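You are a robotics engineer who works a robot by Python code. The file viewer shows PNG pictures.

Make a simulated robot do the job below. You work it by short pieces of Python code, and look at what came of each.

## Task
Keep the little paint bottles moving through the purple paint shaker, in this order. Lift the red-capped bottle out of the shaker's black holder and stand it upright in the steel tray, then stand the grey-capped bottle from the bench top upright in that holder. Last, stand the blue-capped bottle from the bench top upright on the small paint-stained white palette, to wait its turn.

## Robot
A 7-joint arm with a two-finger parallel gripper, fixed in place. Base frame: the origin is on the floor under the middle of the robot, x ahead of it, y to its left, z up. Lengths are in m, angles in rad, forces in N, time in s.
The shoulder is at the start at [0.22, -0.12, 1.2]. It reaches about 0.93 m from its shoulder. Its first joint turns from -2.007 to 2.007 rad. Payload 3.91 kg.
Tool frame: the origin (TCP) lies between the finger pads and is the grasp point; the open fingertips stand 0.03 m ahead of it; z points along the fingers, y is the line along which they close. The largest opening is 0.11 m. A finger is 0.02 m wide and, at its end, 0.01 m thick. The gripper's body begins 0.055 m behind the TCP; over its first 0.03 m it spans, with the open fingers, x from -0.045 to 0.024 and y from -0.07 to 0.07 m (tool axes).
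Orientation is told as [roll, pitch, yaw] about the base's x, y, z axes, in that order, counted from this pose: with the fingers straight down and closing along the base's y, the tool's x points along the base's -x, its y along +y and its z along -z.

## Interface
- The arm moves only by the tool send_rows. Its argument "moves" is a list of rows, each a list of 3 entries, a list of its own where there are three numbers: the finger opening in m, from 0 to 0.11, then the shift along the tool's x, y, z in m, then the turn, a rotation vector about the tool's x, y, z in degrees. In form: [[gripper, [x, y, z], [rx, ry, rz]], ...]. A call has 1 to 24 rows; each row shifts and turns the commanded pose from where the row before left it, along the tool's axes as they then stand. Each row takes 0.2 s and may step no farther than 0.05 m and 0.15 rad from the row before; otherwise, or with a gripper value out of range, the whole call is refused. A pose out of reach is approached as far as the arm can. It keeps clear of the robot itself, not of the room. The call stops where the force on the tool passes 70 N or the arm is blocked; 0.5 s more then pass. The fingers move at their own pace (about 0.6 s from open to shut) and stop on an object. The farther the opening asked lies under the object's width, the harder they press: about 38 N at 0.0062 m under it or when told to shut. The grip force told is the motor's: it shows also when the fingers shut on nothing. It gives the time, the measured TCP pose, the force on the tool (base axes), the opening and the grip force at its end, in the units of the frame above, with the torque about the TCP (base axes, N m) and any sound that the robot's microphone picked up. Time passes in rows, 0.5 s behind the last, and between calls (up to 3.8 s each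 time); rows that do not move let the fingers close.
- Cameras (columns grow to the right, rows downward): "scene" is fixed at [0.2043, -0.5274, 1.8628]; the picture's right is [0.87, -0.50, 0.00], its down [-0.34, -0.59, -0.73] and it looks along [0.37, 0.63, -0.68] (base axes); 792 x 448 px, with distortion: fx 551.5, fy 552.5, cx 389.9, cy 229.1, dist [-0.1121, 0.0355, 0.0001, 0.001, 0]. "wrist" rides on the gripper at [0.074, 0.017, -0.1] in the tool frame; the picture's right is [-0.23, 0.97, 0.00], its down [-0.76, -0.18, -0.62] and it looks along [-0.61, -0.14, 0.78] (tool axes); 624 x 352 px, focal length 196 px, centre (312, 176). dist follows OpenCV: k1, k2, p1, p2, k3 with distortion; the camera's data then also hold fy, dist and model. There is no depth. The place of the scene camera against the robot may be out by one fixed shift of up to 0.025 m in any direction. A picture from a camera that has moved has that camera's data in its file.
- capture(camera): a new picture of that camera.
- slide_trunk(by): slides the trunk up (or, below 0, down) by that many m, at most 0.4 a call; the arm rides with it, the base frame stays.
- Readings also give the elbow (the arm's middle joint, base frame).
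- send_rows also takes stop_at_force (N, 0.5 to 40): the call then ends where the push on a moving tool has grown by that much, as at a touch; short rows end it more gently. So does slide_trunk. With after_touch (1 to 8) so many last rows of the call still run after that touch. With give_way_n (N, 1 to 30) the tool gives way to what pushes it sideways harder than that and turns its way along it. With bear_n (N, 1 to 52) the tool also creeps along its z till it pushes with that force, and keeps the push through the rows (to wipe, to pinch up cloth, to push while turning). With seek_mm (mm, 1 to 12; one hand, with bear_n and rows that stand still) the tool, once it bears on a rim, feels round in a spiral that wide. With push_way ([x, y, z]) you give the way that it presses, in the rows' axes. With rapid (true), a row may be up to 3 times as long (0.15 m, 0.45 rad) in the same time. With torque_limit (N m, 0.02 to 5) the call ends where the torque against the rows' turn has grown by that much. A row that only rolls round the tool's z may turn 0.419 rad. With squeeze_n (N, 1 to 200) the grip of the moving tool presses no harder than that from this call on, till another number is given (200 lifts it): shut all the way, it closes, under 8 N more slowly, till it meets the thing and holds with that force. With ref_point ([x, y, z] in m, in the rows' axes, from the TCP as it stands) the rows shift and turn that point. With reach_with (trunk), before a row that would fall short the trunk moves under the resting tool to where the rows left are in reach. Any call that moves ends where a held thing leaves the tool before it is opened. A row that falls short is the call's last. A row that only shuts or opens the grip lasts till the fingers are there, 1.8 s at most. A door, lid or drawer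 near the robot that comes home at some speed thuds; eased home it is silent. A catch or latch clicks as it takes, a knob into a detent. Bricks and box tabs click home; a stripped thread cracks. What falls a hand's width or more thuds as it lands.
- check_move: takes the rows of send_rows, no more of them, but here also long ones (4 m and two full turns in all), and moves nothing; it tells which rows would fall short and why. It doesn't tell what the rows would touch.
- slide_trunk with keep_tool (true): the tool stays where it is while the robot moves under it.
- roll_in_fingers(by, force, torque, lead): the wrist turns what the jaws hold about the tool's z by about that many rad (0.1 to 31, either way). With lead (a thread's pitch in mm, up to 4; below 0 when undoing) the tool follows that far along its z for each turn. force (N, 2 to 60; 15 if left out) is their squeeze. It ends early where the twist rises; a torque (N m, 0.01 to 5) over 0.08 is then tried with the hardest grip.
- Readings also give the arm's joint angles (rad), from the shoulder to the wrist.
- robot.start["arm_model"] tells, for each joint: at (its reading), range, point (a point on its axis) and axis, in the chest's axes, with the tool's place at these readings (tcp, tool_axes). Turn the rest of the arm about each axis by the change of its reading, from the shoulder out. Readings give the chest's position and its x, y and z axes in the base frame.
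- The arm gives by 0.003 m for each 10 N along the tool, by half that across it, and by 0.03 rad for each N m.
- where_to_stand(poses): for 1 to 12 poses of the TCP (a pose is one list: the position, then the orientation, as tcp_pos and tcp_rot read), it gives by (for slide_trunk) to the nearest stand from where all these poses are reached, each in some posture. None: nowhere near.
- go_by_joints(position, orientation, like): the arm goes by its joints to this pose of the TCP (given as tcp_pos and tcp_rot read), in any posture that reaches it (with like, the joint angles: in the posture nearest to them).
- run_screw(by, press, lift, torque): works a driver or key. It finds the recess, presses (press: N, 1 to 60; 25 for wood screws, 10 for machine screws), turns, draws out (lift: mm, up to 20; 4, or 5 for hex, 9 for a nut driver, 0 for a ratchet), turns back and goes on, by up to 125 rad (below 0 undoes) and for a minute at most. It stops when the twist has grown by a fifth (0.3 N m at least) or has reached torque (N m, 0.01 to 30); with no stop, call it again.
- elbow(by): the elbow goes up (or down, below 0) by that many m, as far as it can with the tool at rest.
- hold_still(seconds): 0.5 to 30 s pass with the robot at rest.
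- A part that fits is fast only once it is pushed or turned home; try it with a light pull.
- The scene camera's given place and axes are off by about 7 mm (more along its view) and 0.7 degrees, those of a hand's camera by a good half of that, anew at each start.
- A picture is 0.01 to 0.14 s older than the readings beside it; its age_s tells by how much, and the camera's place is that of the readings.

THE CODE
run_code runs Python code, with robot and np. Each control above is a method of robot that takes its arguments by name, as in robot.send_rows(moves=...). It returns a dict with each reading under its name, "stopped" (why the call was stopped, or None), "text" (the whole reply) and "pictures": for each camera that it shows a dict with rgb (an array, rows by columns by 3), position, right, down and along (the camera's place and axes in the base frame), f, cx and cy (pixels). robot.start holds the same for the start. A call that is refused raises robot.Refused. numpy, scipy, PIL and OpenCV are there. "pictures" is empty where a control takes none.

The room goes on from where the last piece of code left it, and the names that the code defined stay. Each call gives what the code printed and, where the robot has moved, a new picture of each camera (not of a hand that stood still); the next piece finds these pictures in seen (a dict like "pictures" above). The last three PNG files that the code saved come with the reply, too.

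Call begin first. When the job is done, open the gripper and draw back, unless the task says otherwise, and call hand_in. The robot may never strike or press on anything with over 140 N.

Request:
begin()

```text
The code runs in /workdir/runs/start0.
t: 0.0
tcp_pos: [0.3652, 0.3162, 1.1731]
tcp_rot: [0.001, 0.001, -0.001]
contact_force: [0.3, 0.3, 0.9]
ft_torque: [0.03, -0.01, 0.02]
opening: 0.11
gripper_force: 0.1
joint angles: [-1.005, 0.353, 0.305, 1.864, -0.127, 0.944, 1.368]
elbow: [0.2978, 0.0258, 1.5479]
trunk travel left (down, up): [-0.775, 0.215]
chest position: [0.2214, -0.0012, 1.1994]
chest axes: [[1.0, 0.0, -0.0006], [0.0, 1.0, -0.0001], [0.0006, 0.0001, 1.0]]
at 0 s; pictures: scene, wrist
```

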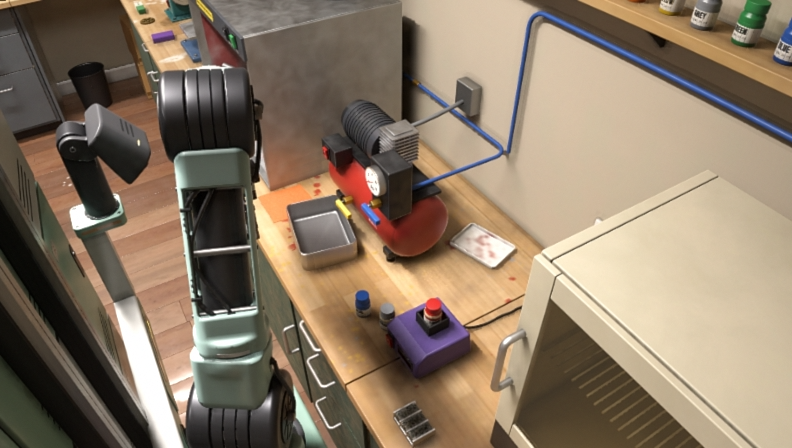

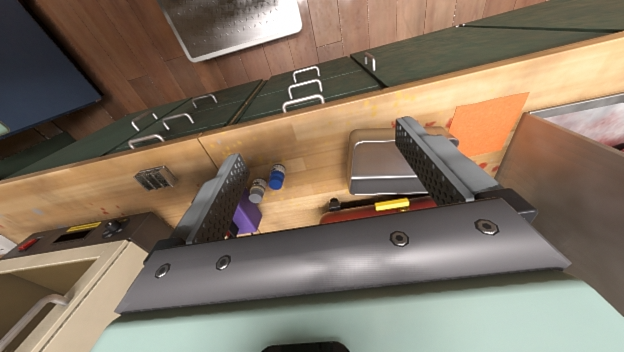

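```python
import json
from PIL import Image
s=robot.start
for k,v in s.items():
    if k not in('pictures','text'): print(k,v)
for k,p in s['pictures'].items():
    print(k,{a:b for a,b in p.items() if a!='rgb'})
im=Image.fromarray(s['pictures']['scene']['rgb'])
im.crop((250,150,570,448)).resize((1280,1192),Image.LANCZOS).save('a.png')
Image.fromarray(s['pictures']['wrist']['rgb']).resize((1560,880),Image.LANCZOS).save('b.png')
```

```text
stopped None
t 0.0
tcp_pos [0.3652, 0.3162, 1.1731]
tcp_rot [0.001, 0.001, -0.001]
contact_force [0.3, 0.3, 0.9]
ft_torque [0.03, -0.01, 0.02]
opening 0.11
gripper_force 0.1
joint angles [-1.005, 0.353, 0.305, 1.864, -0.127, 0.944, 1.368]
elbow [0.2978, 0.0258, 1.5479]
trunk travel left (down, up) [-0.775, 0.215]
chest position [0.2214, -0.0012, 1.1994]
chest axes [[1.0, 0.0, -0.0006], [0.0, 1.0, -0.0001], [0.0006, 0.0001, 1.0]]
arm_model {'at': [-1.00566, 0.35273, 0.30491, 1.86419, -0.12776, 0.9437, 1.36764], 'range': [[-1.95477, 1.95477], [-0.31416, 2.70526], [-2.56563, 2.56563], [0.03491, 2.56563], [-2.86234, 2.86234], [-2.00713, 2.00713], [-3.00197, 3.00197]], 'point': [[-0.0007, -0.1201, -0.0997], [-0.0007, -0.1201, 0.0003], [0.0204, -0.0867, 0.1078], [0.0782, 0.0261, 0.346], [0.1051, 0.1327, 0.313], [0.1426, 0.3152, 0.178], [0.1426, 0.3152, 0.108]], 'axis': [[0.0006, 0.0001, -1.0], [-0.8445, 0.5355, -0.0005], [0.1844, 0.2917, 0.9386], [-0.9565, 0.2729, 0.1031], [0.1631, 0.7933, -0.5866], [-0.9795, 0.2013, -0.0001], [0.0001, 0.0001, -1.0]], 'slides': [False, False, False, False, False, False, False], 'tcp': [0.1426, 0.3153, -0.027], 'tool_axes': [[-1.0, -0.0005, -0.0001], [-0.0005, 1.0, 0.0001], [0.0001, 0.0001, -1.0]]}
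scene {'position': array([ 0.2043, -0.5274,  1.8628]), 'right': array([ 0.8663, -0.4995,  0.    ]), 'down': array([-0.3401, -0.5898, -0.7324]), 'along': array([ 0.3659,  0.6345, -0.6808]), 'f': 551.5, 'cx': 389.9, 'cy': 229.1, 'fy': 552.5, 'dist': array([-1.121e-01,  3.550e-02,  1.000e-04,  1.000e-03,  0.000e+00]), 'model': 'radial', 'age_s': 0.038}
wrist {'position': array([0.2909, 0.3316, 1.2706]), 'right': array([ 2.273e-01,  9.739e-01, -4.000e-04]), 'down': array([ 0.7618, -0.1775,  0.6231]), 'along': array([ 0.6067, -0.142 , -0.7821]), 'f': 195.5, 'cx': 312.0, 'cy': 176.0, 'age_s': 0.028}
at 0 s; pictures: a.png, b.png
```

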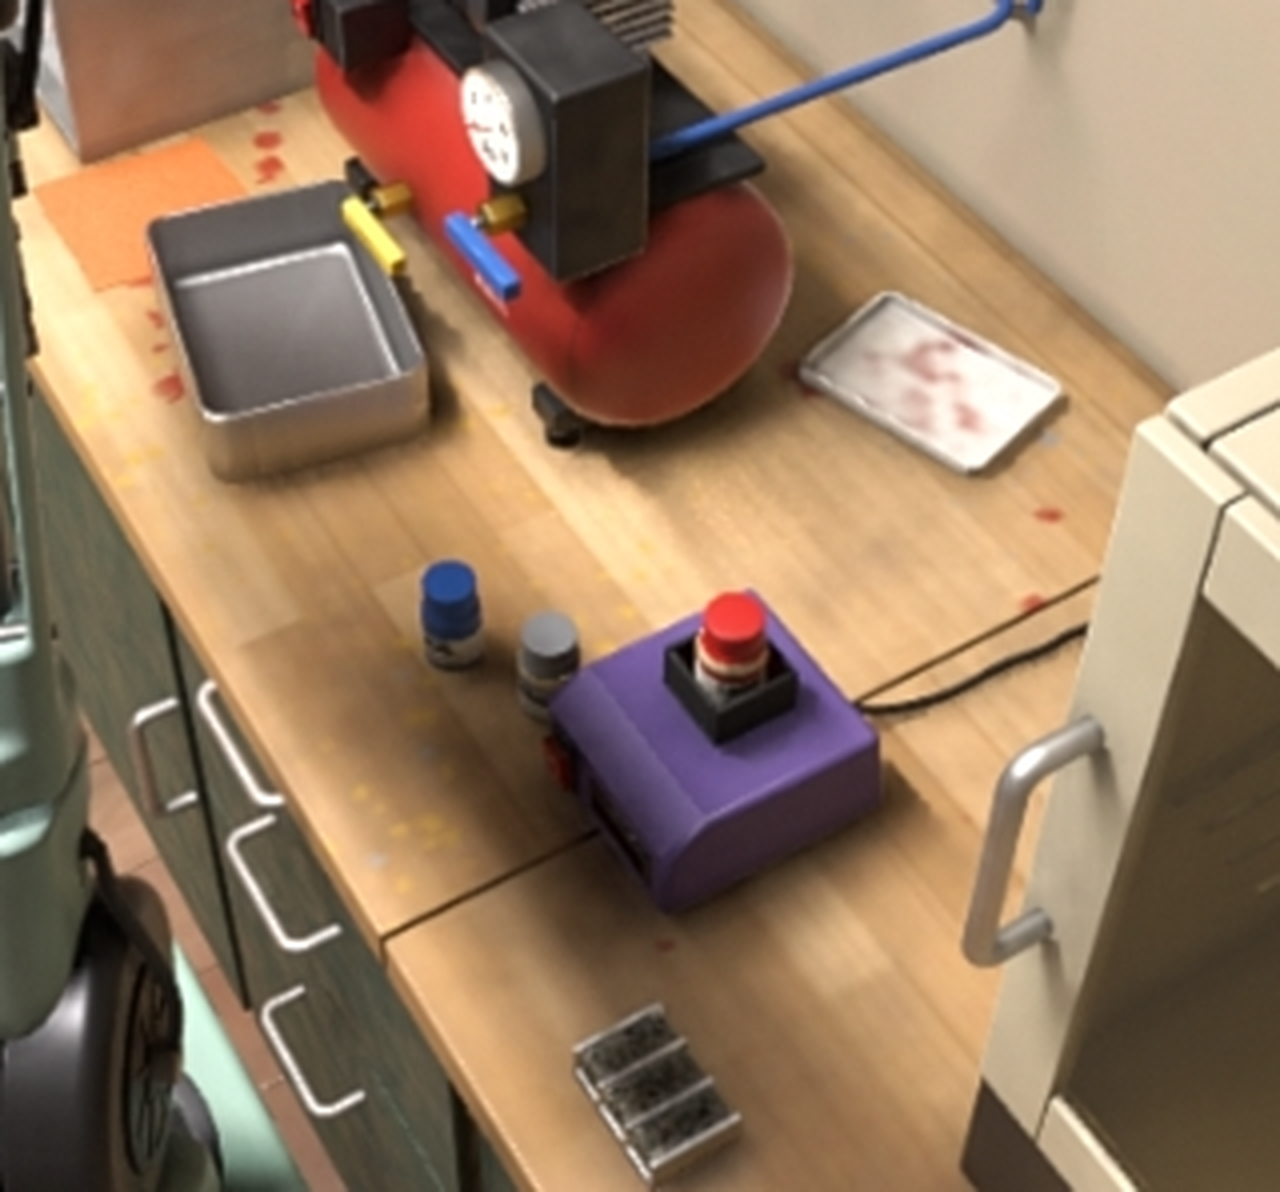

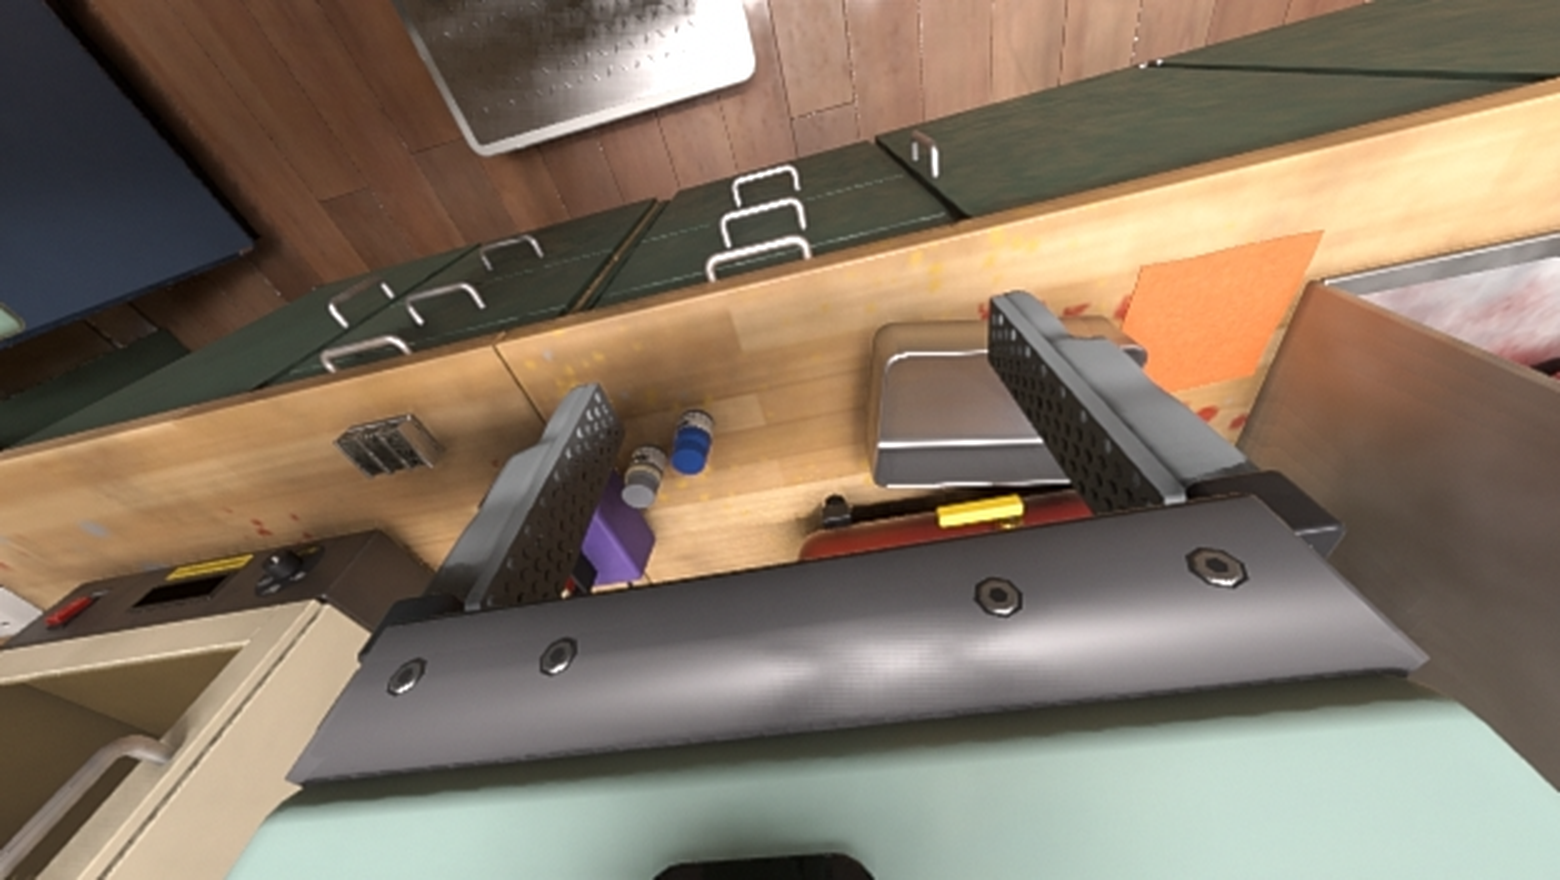

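```python
import cv2
from scipy.spatial.transform import Rotation as Rot
def ray(p,u,v):
    if 'dist' in p and p['dist'] is not None:
        K=np.array([[p['f'],0,p['cx']],[0,p.get('fy',p['f']),p['cy']],[0,0,1.]])
        x,y=cv2.undistortPoints(np.array([[[u,v]]],float),K,np.array(p['dist'],float))[0,0]
    else:
        x,y=(u-p['cx'])/p['f'],(v-p['cy'])/p['f']
    d=np.array(p['along'])+x*np.array(p['right'])+y*np.array(p['down'])
    return np.array(p['position'],float),d/np.linalg.norm(d)
def proj(p,X):
    X=np.array(X,float)-p['position']
    c=np.array([X@p['right'],X@p['down'],X@p['along']])
    if 'dist' in p and p['dist'] is not None:
        K=np.array([[p['f'],0,p['cx']],[0,p.get('fy',p['f']),p['cy']],[0,0,1.]])
        return cv2.projectPoints(c[None],np.zeros(3),np.zeros(3),K,np.array(p['dist'],float))[0][0,0]
    return np.array([p['cx']+p['f']*c[0]/c[2],p['cy']+p['f']*c[1]/c[2]])
def tri(obs):
    A=np.zeros((3,3));b=np.zeros(3);R=[]
    for p,u,v in obs:
        o,d=ray(p,u,v);M=np.eye(3)-np.outer(d,d);A+=M;b+=M@o;R.append((o,M))
    X=np.linalg.solve(A,b)
    return X.round(4),[round(float(np.linalg.norm(M@(X-o))),4) for o,M in R]
def onz(p,u,v,z):
    o,d=ray(p,u,v);return (o+d*(z-o[2])/d[2]).round(4)
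S0=s['pictures']['scene'];W0=s['pictures']['wrist']
def sc(a,b):return (250+a/4-.4,150+b/4-.4)
def wc(a,b):return (a/2.5-.3,b/2.5-.3)
print('blue',tri([(S0,*sc(449,582)),(W0,*wc(689,460))]))
print('grey',tri([(S0,*sc(549,636)),(W0,*wc(640,493))]))
print('seam',tri([(S0,*sc(385,940)),(W0,*wc(497,346))]))
print('orange',tri([(S0,*sc(32,190)),(W0,*wc(1323,231))]))
print('orange2',tri([(S0,*sc(98,292)),(W0,*wc(1141,267))]))
```

```text
blue (array([0.5471, 0.1853, 0.9373]), [0.0043, 0.0043])
grey (array([0.5761, 0.1257, 0.9367]), [0.0043, 0.0043])
seam (array([0.4299, 0.0372, 0.8752]), [0.0041, 0.0041])
orange (array([0.4821, 0.7008, 0.879 ]), [0.008, 0.008])
orange2 (array([0.4861, 0.5829, 0.8691]), [0.006, 0.006])
at 0 s; pictures: none, as the robot has not moved
```

```python
zb=0.872
for n,(a,b),z in [('pal1',(800,375),zb+.008),('pal2',(890,293),zb+.008),('pal3',(1065,390),zb+.008),('pal4',(975,472),zb+.008),
 ('tray rim1',(148,225),zb+.06),('rim2',(345,180),zb+.06),('rim3',(425,368),zb+.06),('rim4',(210,422),zb+.06),('traybase',(225,480),zb),('traybase2',(430,420),zb),
 ('shaker fr',(668,912),zb),('shaker br',(882,803),zb),('shaker top br',(880,735),zb+.06),('red',(734,615),zb+.12),('red',(734,615),zb+.14),
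 ('oven foot',(965,1168),zb),('oven top',(1140,425),1.35),('oven top',(1140,425),1.25),('wheel',(565,440),zb),('wall',(1180,390),zb),('handle',(1000,775),1.2)]:
    print(n,z,onz(S0,*sc(a,b),z))
print(tri([(S0,*sc(347,204)),(W0,*wc(1022,506))]),tri([(S0,*sc(400,262)),(W0,*wc(940,517))]))
print(tri([(S0,*sc(565,432)),(W0,*wc(836,508))]))
print(tri([(S0,*sc(425,372)),(W0,*wc(878,484))]),tri([(S0,*sc(210,422)),(W0,*wc(880,326))]))
```

```text
pal1 0.88 [0.8378 0.2664 0.88  ]
pal2 0.88 [0.9338 0.3006 0.88  ]
pal3 0.88 [0.9763 0.1705 0.88  ]
pal4 0.88 [0.8826 0.1428 0.88  ]
tray rim1 0.9319999999999999 [0.5155 0.5518 0.932 ]
rim2 0.9319999999999999 [0.6472 0.5287 0.932 ]
rim3 0.9319999999999999 [0.611  0.3428 0.932 ]
rim4 0.9319999999999999 [0.4794 0.3658 0.932 ]
traybase 0.872 [0.4853 0.3728 0.872 ]
traybase2 0.872 [0.6183 0.3558 0.872 ]
shaker fr 0.872 [ 0.5603 -0.0199  0.872 ]
shaker br 0.872 [ 0.6952 -0.0207  0.872 ]
shaker top br 0.9319999999999999 [ 0.6894 -0.0165  0.932 ]
red 0.992 [0.6379 0.0489 0.992 ]
red 1.012 [0.6279 0.0356 1.012 ]
oven foot 0.872 [ 0.6076 -0.2101  0.872 ]
oven top 1.35 [ 0.6181 -0.1884  1.35  ]
oven top 1.25 [ 0.6988 -0.1222  1.25  ]
wheel 0.872 [0.6832 0.2983 0.872 ]
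wall 0.872 [1.0473 0.1387 0.872 ]
handle 1.2 [ 0.577  -0.2004  1.2   ]
(array([0.6179, 0.4552, 0.9849]), [0.0063, 0.0063]) (array([0.6225, 0.3912, 0.9812]), [0.0045, 0.0045])
(array([0.6861, 0.298 , 0.8879]), [0.0075, 0.0075])
(array([0.6151, 0.3453, 0.9338]), [0.007, 0.007]) (array([0.4754, 0.3698, 0.9233]), [0.0066, 0.0066])
at 0 s; pictures: none, as the robot has not moved
```

```python
R0=np.diag([-1.,1,-1])
def RR(r=0,p=0,y=0): return Rot.from_euler('xyz',[r,p,y]).as_matrix()@R0
st={'last':s,'grip':0.11}
def cur():
    l=st['last'];return np.array(l['tcp_pos'],float),RR(*l['tcp_rot'])
def rows_to(pos,R,grip,step=0.03,rstep=0.1,frm=None):
    p,Rc=frm if frm else cur()
    pos=np.array(pos,float)
    rv=Rot.from_matrix(Rc.T@R).as_rotvec()
    n=max(1,int(np.ceil(np.linalg.norm(pos-p)/step)),int(np.ceil(np.linalg.norm(rv)/rstep)))
    rows=[];dR=Rot.from_rotvec(rv/n).as_matrix()
    for i in range(n):
        rows.append([float(grip),(Rc.T@((pos-p)/n)).tolist(),np.degrees(rv/n).tolist()]);Rc=Rc@dR
    return rows
def show(r):
    print({k:r.get(k) for k in('stopped','tcp_pos','tcp_rot','contact_force','opening','gripper_force','elbow','joint angles')})
    ex=[l for l in r['text'].split('\n') if any(w in l.lower() for w in('sound','heard','short','thud','click'))]
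    if ex: print(ex)
def go(pos,R=None,grip=None,step=0.03,rstep=0.1,quiet=False,**kw):
    if R is None: R=st.get('R',RR())
    if grip is None: grip=st['grip']
    st['R']=R;st['grip']=grip
    rows=rows_to(pos,R,grip,step,rstep)
    for i in range(0,len(rows),24):
        r=robot.send_rows(moves=rows[i:i+24],**kw);st['last']=r
        if r['stopped']:break
    if not quiet or r['stopped']: show(r)
    return r
def chk(pos,R):
    print(robot.check_move(moves=rows_to(pos,R,st['grip'],0.2,0.5))['text'])
def zoom(p,box,sca,name):
    im=Image.fromarray(p['rgb']).crop(box);im.resize((im.width*sca,im.height*sca),Image.BICUBIC).save(name)
def cap(c='wrist'):
    return robot.capture(camera=c)['pictures'][c]
chk([0.55,0.12,1.15],RR())
r=go([0.55,0.12,1.15],RR())
print(r['text'])
W1=cap();zoom(W1,(0,0,624,352),3,'a.png')
```

```text
every row is in reach
{'stopped': None, 'tcp_pos': [0.5515, 0.1197, 1.1513], 'tcp_rot': [0.003, 0.003, -0.001], 'contact_force': [-1.0, 0.6, -0.4], 'opening': 0.11, 'gripper_force': 0.0, 'elbow': [0.3363, -0.0537, 1.5579], 'joint angles': [-0.496, 0.262, 0.15, 2.059, -0.049, 0.826, 0.674]}
t: 2.5
tcp_pos: [0.5515, 0.1197, 1.1513]
tcp_rot: [0.003, 0.003, -0.001]
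contact_force: [-1.0, 0.6, -0.4]
ft_torque: [-0.01, 0.0, 0.04]
opening: 0.11
gripper_force: 0.0
joint angles: [-0.496, 0.262, 0.15, 2.059, -0.049, 0.826, 0.674]
elbow: [0.3363, -0.0537, 1.5579]
joints allow a turn about the tool's z of: [2.967, -4.712]
trunk travel left (down, up): [-0.775, 0.215]
chest position: [0.2217, -0.0015, 1.1994]
chest axes: [[1.0, 0.0001, -0.0008], [-0.0001, 1.0, 0.0002], [0.0008, -0.0002, 1.0]]
at 2 s; pictures: scene, wrist, a.png
```

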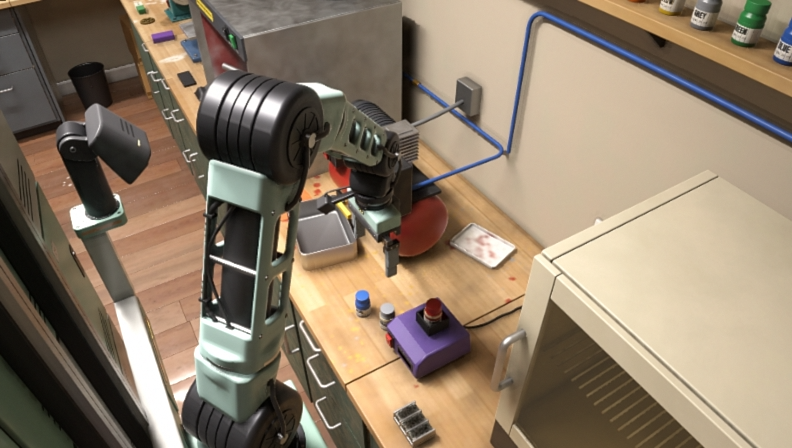

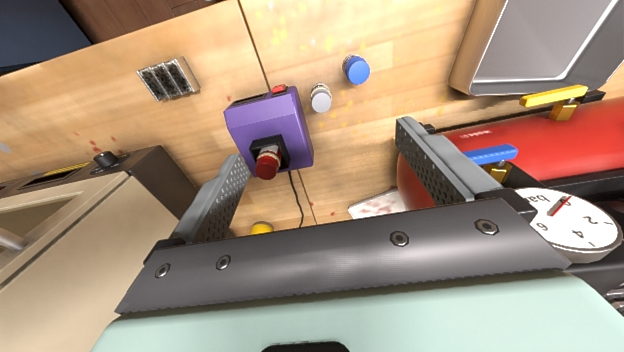

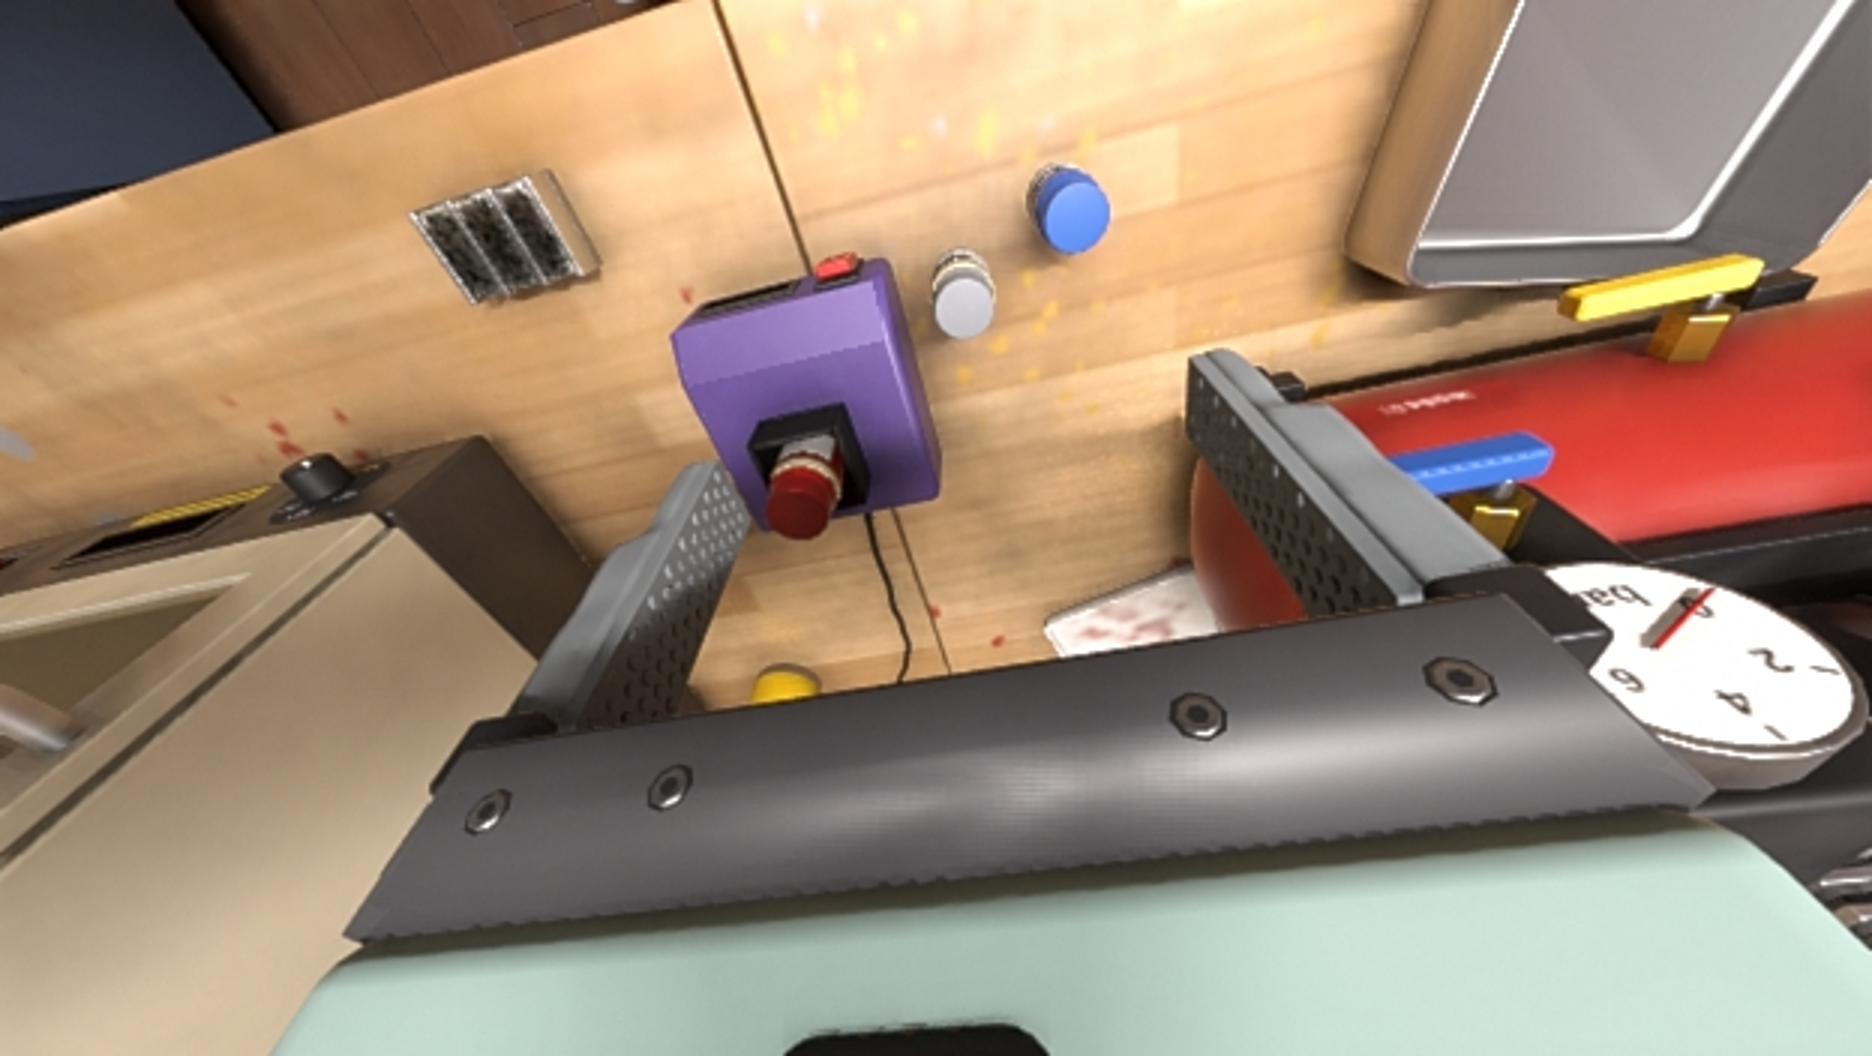

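```python
def z3(a,b):return (a/3-1/3,b/3-1/3)
print('blue',tri([(W1,*z3(1076,215)),(W0,*wc(689,460))]),tri([(W1,*z3(1076,215)),(S0,*sc(449,582))]))
print('grey',tri([(W1,*z3(964,308)),(W0,*wc(640,493))]),tri([(W1,*z3(964,308)),(S0,*sc(549,636))]))
print('red',tri([(W1,*z3(797,513)),(S0,*sc(734,615))]))
print('oven foot',tri([(W1,*z3(483,436)),(S0,*sc(965,1168))]),onz(W1,*z3(483,436),0.872))
r=go([0.64,0.06,1.11],RR())
W2=cap();zoom(W2,(150,0,474,220),5,'a.png')
```

```text
blue (array([0.5471, 0.1879, 0.9432]), [0.0006, 0.0006]) (array([0.5487, 0.1907, 0.9263]), [0.0018, 0.0018])
grey (array([0.5778, 0.1279, 0.9407]), [0.0003, 0.0003]) (array([0.5776, 0.1277, 0.9303]), [0.0032, 0.0032])
red (array([0.6265, 0.031 , 1.0208]), [0.0027, 0.0027])
oven foot (array([ 0.6018, -0.2159,  0.8905]), [0.0016, 0.0016]) [ 0.6099 -0.2346  0.872 ]
{'stopped': None, 'tcp_pos': [0.6376, 0.0618, 1.1097], 'tcp_rot': [-0.004, -0.005, -0.001], 'contact_force': [-0.4, 0.5, 0.9], 'opening': 0.11, 'gripper_force': 0.0, 'elbow': [0.4008, -0.0531, 1.5319], 'joint angles': [-0.339, 0.426, 0.093, 1.948, -0.065, 0.766, 0.469]}
at 4 s; pictures: scene, wrist, a.png
```

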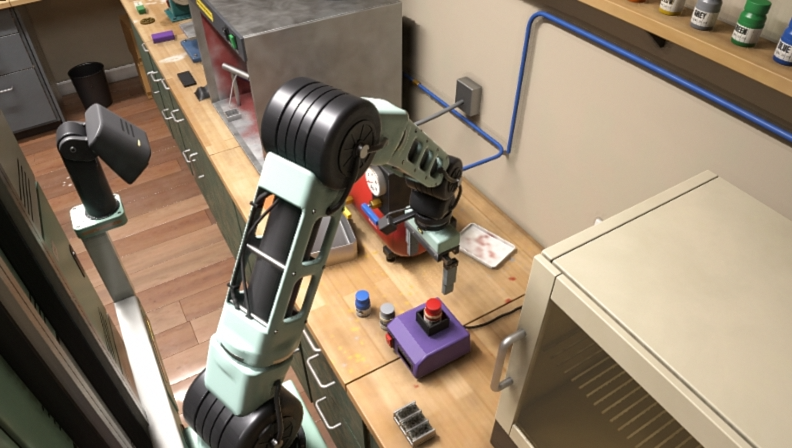

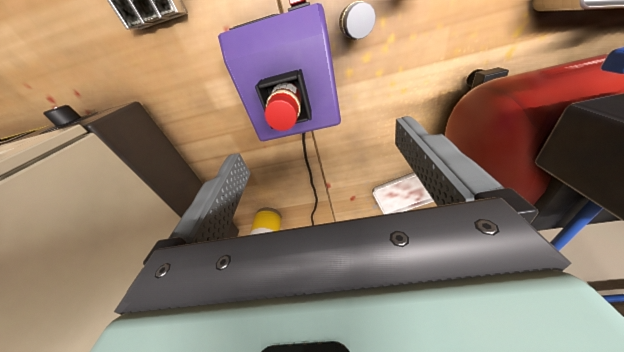

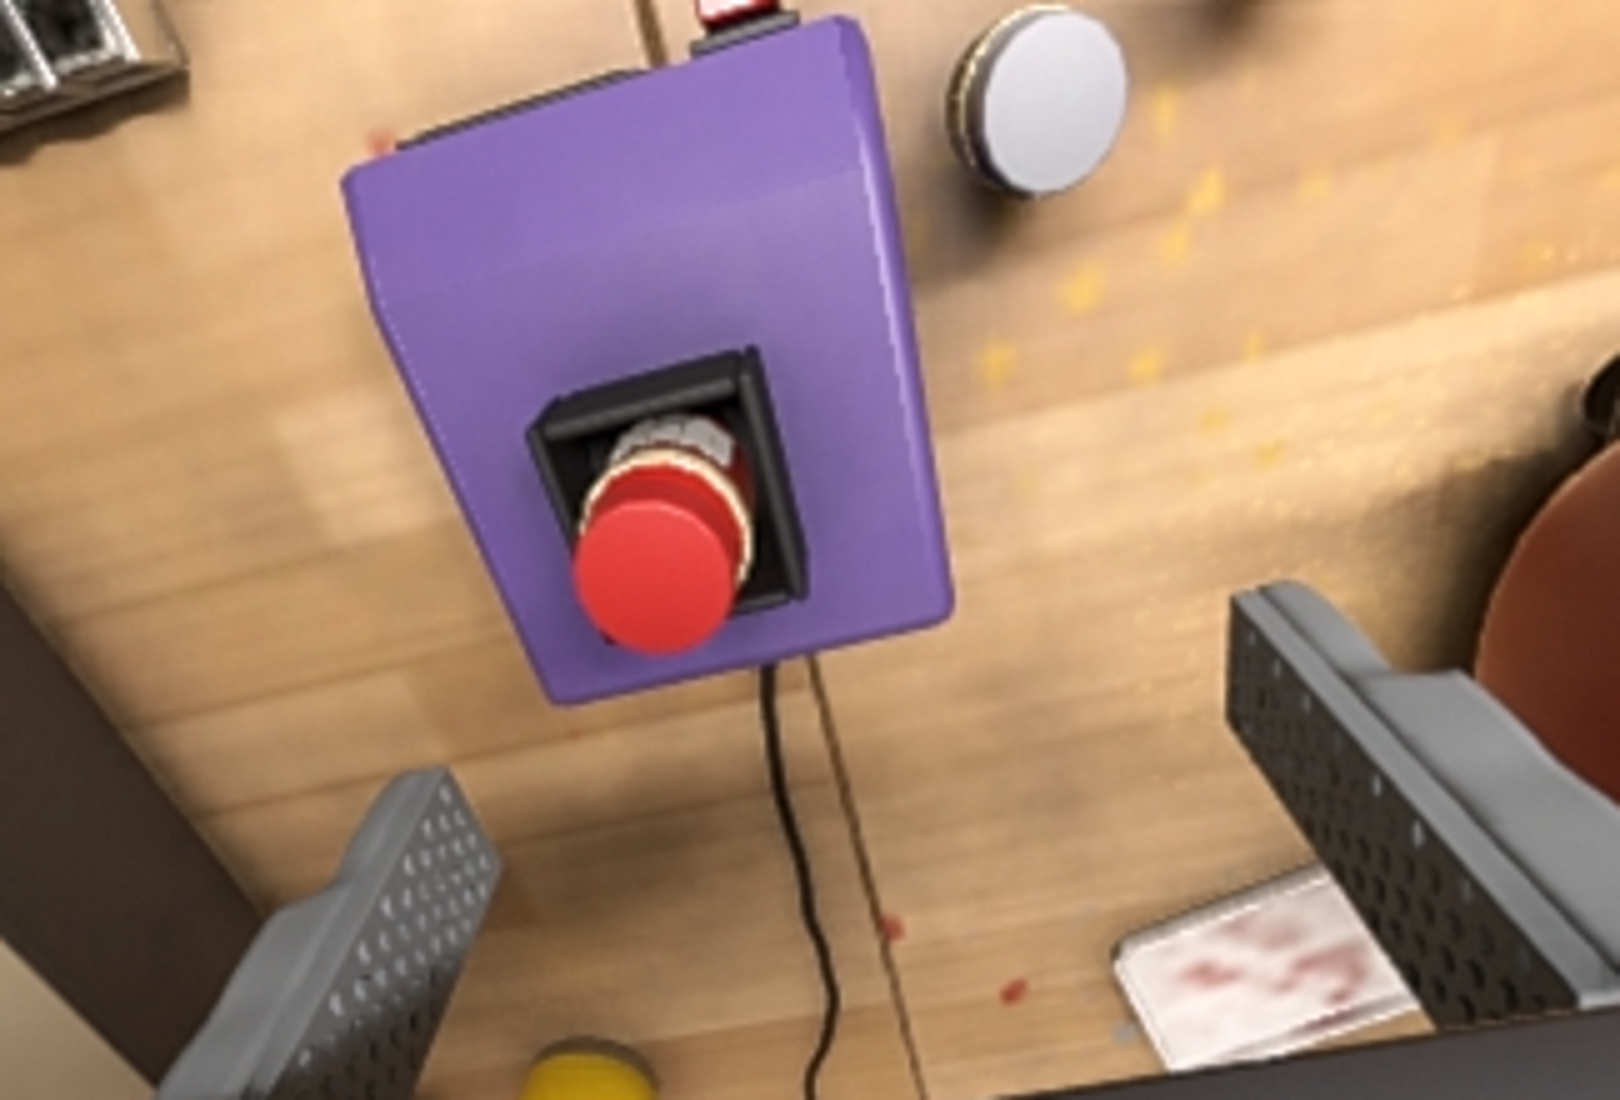

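```python
def z5(a,b):return (150+a/5-.4,b/5-.4)
print('red',tri([(W1,*z3(797,513)),(W2,*z5(655,577))]),tri([(S0,*sc(734,615)),(W2,*z5(655,577))]))
print('grey',tri([(W1,*z3(964,308)),(W2,*z5(1055,100))]),tri([(W1,*z3(964,308)),(W2,*z5(1055,100)),(W0,*wc(640,493))]))
print('holder',tri([(W1,*z3(750,444)),(W2,*z5(529,436))]),tri([(W1,*z3(867,501)),(W2,*z5(806,596))]))
print('shaker',tri([(W1,*z3(938,497)),(W2,*z5(951,617))]),tri([(W1,*z3(671,337)),(W2,*z5(342,182))]))
print('spot',tri([(W1,*z3(687,294)),(W2,*z5(380,142))]),tri([(W1,*z3(997,641)),(W2,*z5(1014,992))]),tri([(W1,*z3(965,374)),(W2,*z5(993,363))]))
p,Rc=cur()
for x in(-.01,.01):
  for y in(-.055,.055):
    uv=proj(W2,p+Rc@np.array([x,y,.03]));print(x,y,((uv[0]-150+.4)*5).round(),((uv[1]+.4)*5).round())
print(Rc.T@(W2['position']-p),W2['position'])
```

```text
red (array([0.6269, 0.0322, 1.0249]), [0.0004, 0.0004]) (array([0.6265, 0.031 , 1.0193]), [0.002, 0.002])
grey (array([0.5758, 0.1274, 0.9453]), [0.0005, 0.0005]) (array([0.5766, 0.128 , 0.9419]), [0.0007, 0.0011, 0.0008])
holder (array([0.605 , 0.0069, 0.9863]), [0.0009, 0.0009]) (array([0.6519, 0.056 , 0.9884]), [0.0005, 0.0005])
shaker (array([0.6788, 0.0897, 0.9581]), [0.0007, 0.0007]) (array([ 0.5546, -0.024 ,  0.9492]), [0.0005, 0.0005])
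spot (array([ 0.5474, -0.0318,  0.8935]), [0.0009, 0.0009]) (array([0.8989, 0.0954, 0.8879]), [0.0005, 0.0005]) (array([0.6368, 0.1171, 0.884 ]), [0.0015, 0.0015])
-0.01 -0.055 509.0 859.0
-0.01 0.055 1194.0 726.0
0.01 -0.055 454.0 758.0
0.01 0.055 1196.0 601.0
[ 0.07362364  0.01563109 -0.09873266] [0.5635 0.0779 1.208 ]
at 4 s; pictures: none, as the robot has not moved
```

```python
r=go([0.627,0.06,1.10],RR(0,0,-1.2))
robot.hold_still(seconds=0.5)
W3=cap();zoom(W3,(0,0,624,352),3,'a.png')
r=go([0.627,0.032,1.075],RR(0,0,0))
robot.hold_still(seconds=0.5)
W4=cap();zoom(W4,(150,0,474,220),5,'b.png')
```

```text
{'stopped': None, 'tcp_pos': [0.6263, 0.0565, 1.0985], 'tcp_rot': [-0.004, -0.001, -1.198], 'contact_force': [0.2, -0.2, -0.8], 'opening': 0.11, 'gripper_force': 0.1, 'elbow': [0.3844, -0.0236, 1.5296], 'joint angles': [-0.565, 0.426, -0.187, 1.995, 0.112, 0.735, 1.51]}
{'stopped': None, 'tcp_pos': [0.6267, 0.032, 1.076], 'tcp_rot': [0.003, -0.001, 0.006], 'contact_force': [0.3, 0.2, -0.5], 'opening': 0.11, 'gripper_force': 0.1, 'elbow': [0.4133, -0.0574, 1.5282], 'joint angles': [-0.279, 0.449, 0.099, 2.046, -0.072, 0.651, 0.421]}
at 11 s; pictures: scene, wrist, a.png, b.png
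```

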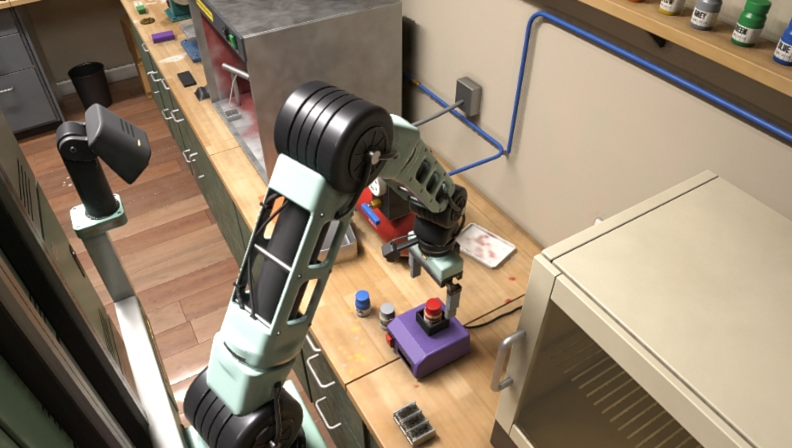

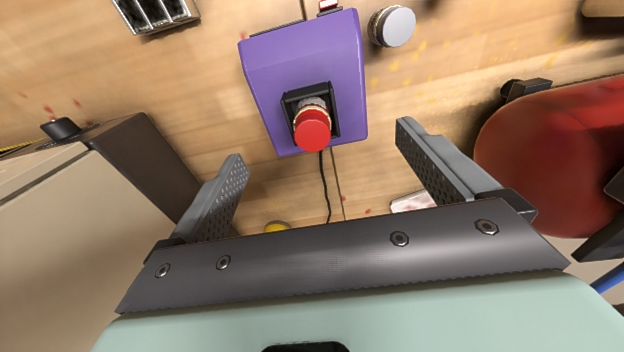

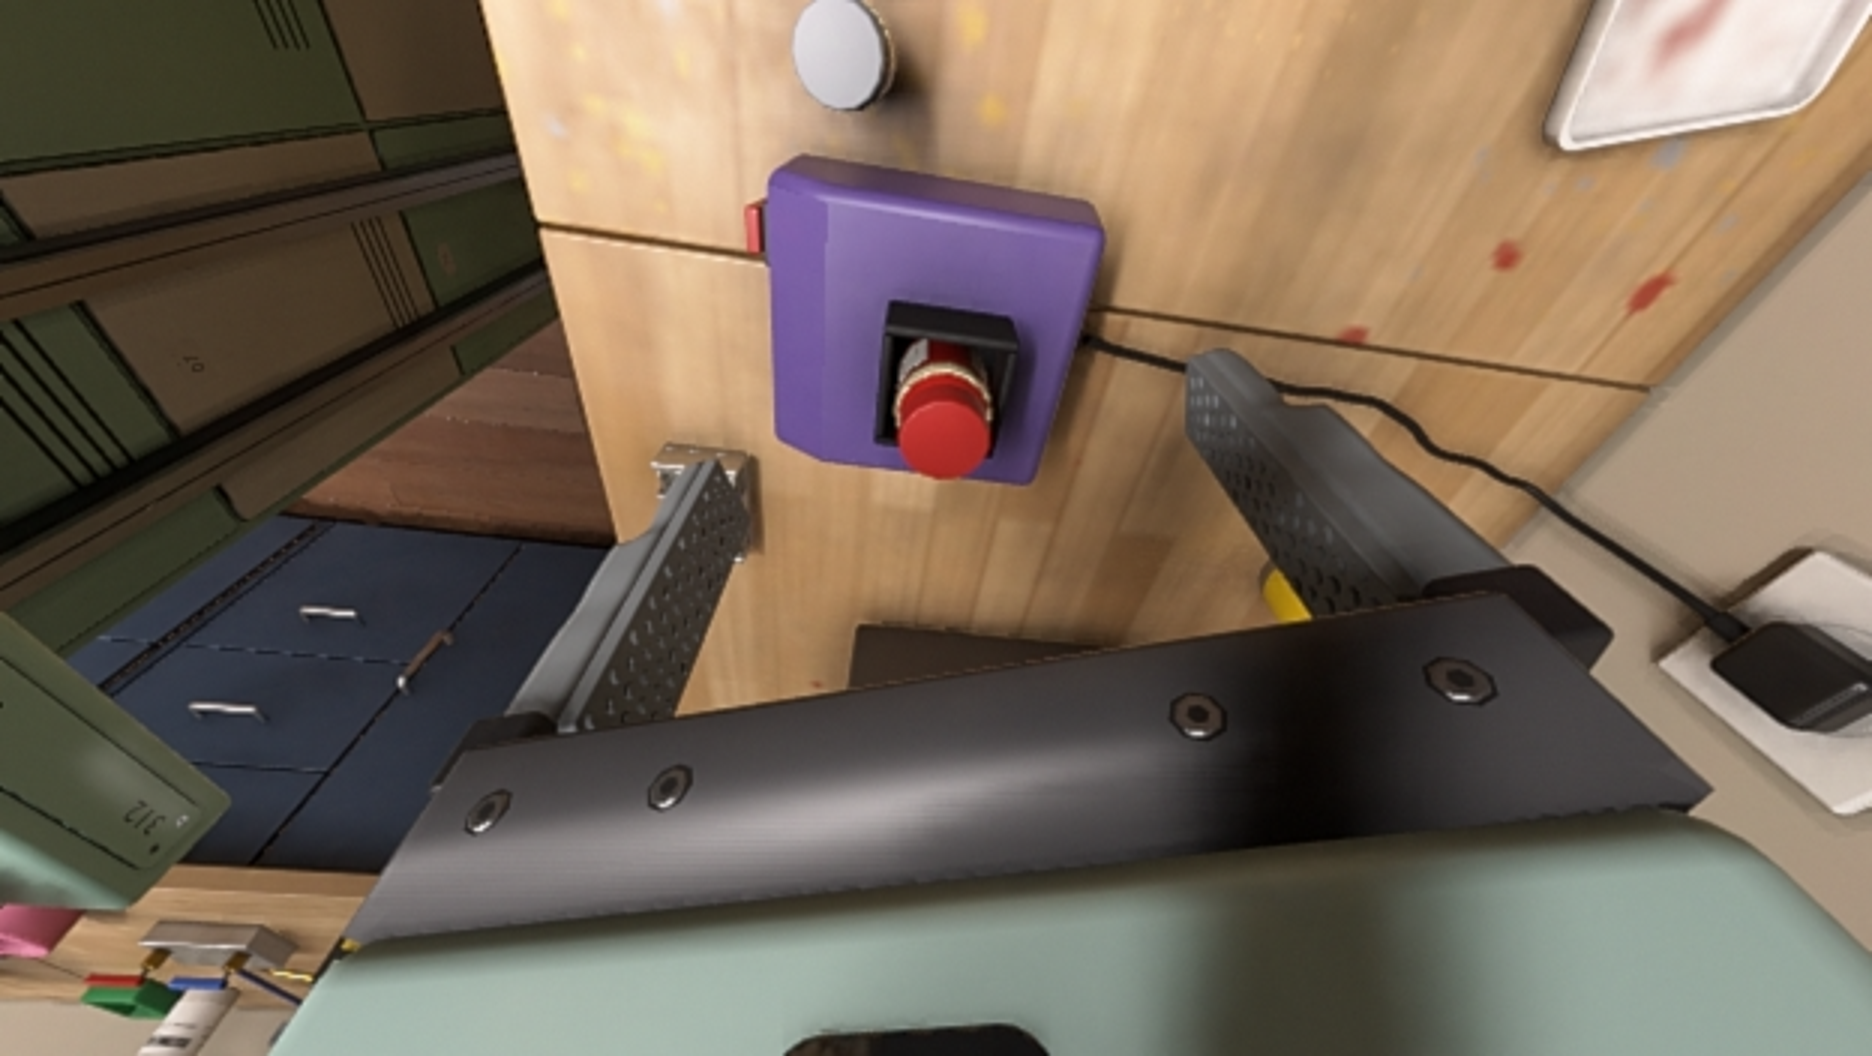

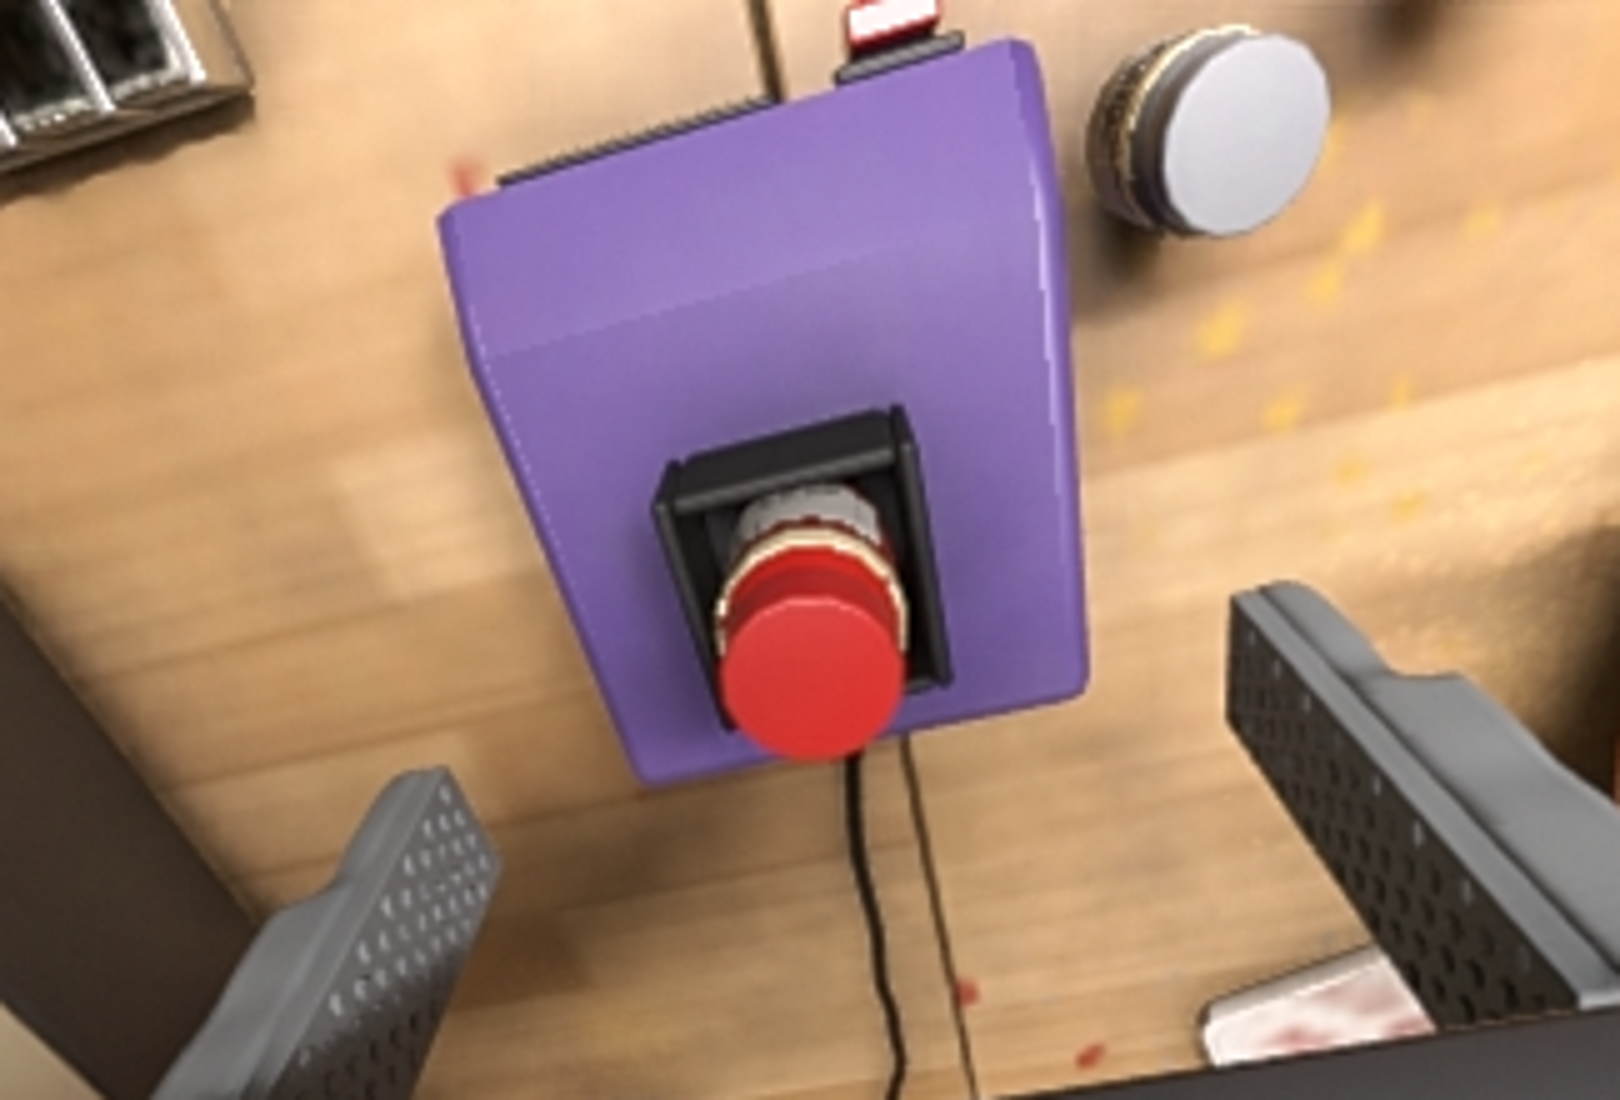

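```python
from scipy.optimize import least_squares
V={0:(W0,wc),1:(W1,z3),2:(W2,z5),3:(W3,z3),4:(W4,z5)}
P={'red':{1:(797,513),2:(655,577),3:(944,438),4:(813,677)},
'grey':{0:(640,493),1:(964,308),2:(1055,100),3:(838,52),4:(1246,135)},
'blue':{0:(689,460),1:(1076,215)},
'spotA':{1:(687,294),2:(380,142),4:(466,178)},
'spotS':{1:(936,611),2:(891,928),4:(967,993),3:(1352,335)},
'spotB':{1:(997,641),2:(1014,992),3:(1507,257),4:(1090,1054)},
'yel':{1:(965,374),2:(993,363),4:(1120,411),3:(992,108)},
'h--':{1:(750,444),2:(529,436),4:(654,505),3:(875,440)},
'h++':{1:(867,501),2:(806,596),4:(951,682),3:(1018,345)},
'seam':{0:(497,346),3:(540,226)},
'pal':{1:(1045,627),2:(1113,958),4:(1200,1018),3:(1555,145)}}
def corr(p,c,e=np.zeros(6)):
    A=np.array([p['right'],p['down'],p['along']]).T
    q=dict(p);q['position']=p['position']+A@c[:3]+e[:3]
    B=Rot.from_rotvec(e[3:]).as_matrix()@A@Rot.from_rotvec(c[3:6]).as_matrix()
    q['right'],q['down'],q['along']=B.T;return q
names=list(P)
X0=np.array([tri([(V[i][0],*V[i][1](*uv)) for i,uv in P[n].items()])[0] for n in names])
def res(x):
    c=x[:6];E=x[6:36].reshape(5,6);X=x[36:].reshape(-1,3);o=[c[:3]/.004,c[3:]/.007,(E[:,:3]/.0007).ravel(),(E[:,3:]/.002).ravel()]
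    Q={i:corr(V[i][0],c,E[i]) for i in V}
    for n,Xn in zip(names,X):
        for i,uv in P[n].items(): o.append((proj(Q[i],Xn)-V[i][1](*uv))/.6)
    return np.concatenate(o)
sol=least_squares(res,np.r_[np.zeros(36),X0.ravel()],loss='soft_l1')
C=sol.x[:6];print(C.round(4),sol.cost);print(np.sqrt(np.diag(np.linalg.inv(sol.jac.T@sol.jac)))[:6].round(4))
for n,a,b in zip(names,X0,sol.x[36:].reshape(-1,3)):print(n,a,b.round(4))
Q4=corr(W4,C)
p,Rc=cur()
for x in(-.01,.01):
  for y in(-.055,.055):
    uv=proj(Q4,p+Rc@np.array([x,y,.03]));print(x,y,((uv[0]-150+.4)*5).round(),((uv[1]+.4)*5).round())
print(onz(Q4,*z5(721,677),1.023),onz(Q4,*z5(905,677),1.023))
```

```text
[-0.002   0.0019  0.0015 -0.0029 -0.0004  0.0057] 10.319223880688396
[0.0014 0.0031 0.0036 0.0047 0.0039 0.0052]
red [0.631  0.0304 1.0183] [0.6306 0.0294 1.0231]
grey [0.5781 0.1283 0.9398] [0.5799 0.126  0.9421]
blue [0.5471 0.1879 0.9432] [0.5494 0.1852 0.9443]
spotA [ 0.5482 -0.0337  0.8895] [ 0.5508 -0.036   0.8878]
spotS [0.8611 0.0464 0.8742] [0.8555 0.0441 0.8833]
spotB [0.9134 0.0958 0.8755] [0.9103 0.0921 0.8818]
yel [0.6403 0.1182 0.8752] [0.641  0.1153 0.8816]
h-- [0.6065 0.0054 0.9828] [0.6068 0.005  0.9882]
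h++ [0.6553 0.0552 0.9842] [0.6545 0.0535 0.9903]
seam [0.4316 0.0414 0.8819] [0.4326 0.0397 0.8842]
pal [0.8938 0.1422 0.8827] [0.8911 0.1379 0.8885]
-0.01 -0.055 510.0 840.0
-0.01 0.055 1204.0 699.0
0.01 -0.055 454.0 736.0
0.01 0.055 1205.0 569.0
[0.6276 0.0142 1.023 ] [0.6348 0.0448 1.023 ]
at 11 s; pictures: none, as the robot has not moved
```

```python
r=go([0.630,0.030,1.075],RR(),grip=0.06,quiet=True)
r=go([0.630,0.030,1.037],RR(),step=0.01,stop_at_force=8)
W5=cap();zoom(W5,(200,60,440,240),6,'a.png')
S5=cap('scene');zoom(S5,(380,240,500,350),8,'b.png')
```

```text
{'stopped': None, 'tcp_pos': [0.6313, 0.0304, 1.0373], 'tcp_rot': [-0.004, -0.001, -0.003], 'contact_force': [-0.1, 0.1, 0.5], 'opening': 0.0601, 'gripper_force': 0.3, 'elbow': [0.4347, -0.0517, 1.5112], 'joint angles': [-0.288, 0.529, 0.08, 2.058, -0.087, 0.555, 0.435]}
at 14 s; pictures: scene, wrist, a.png, b.png
```

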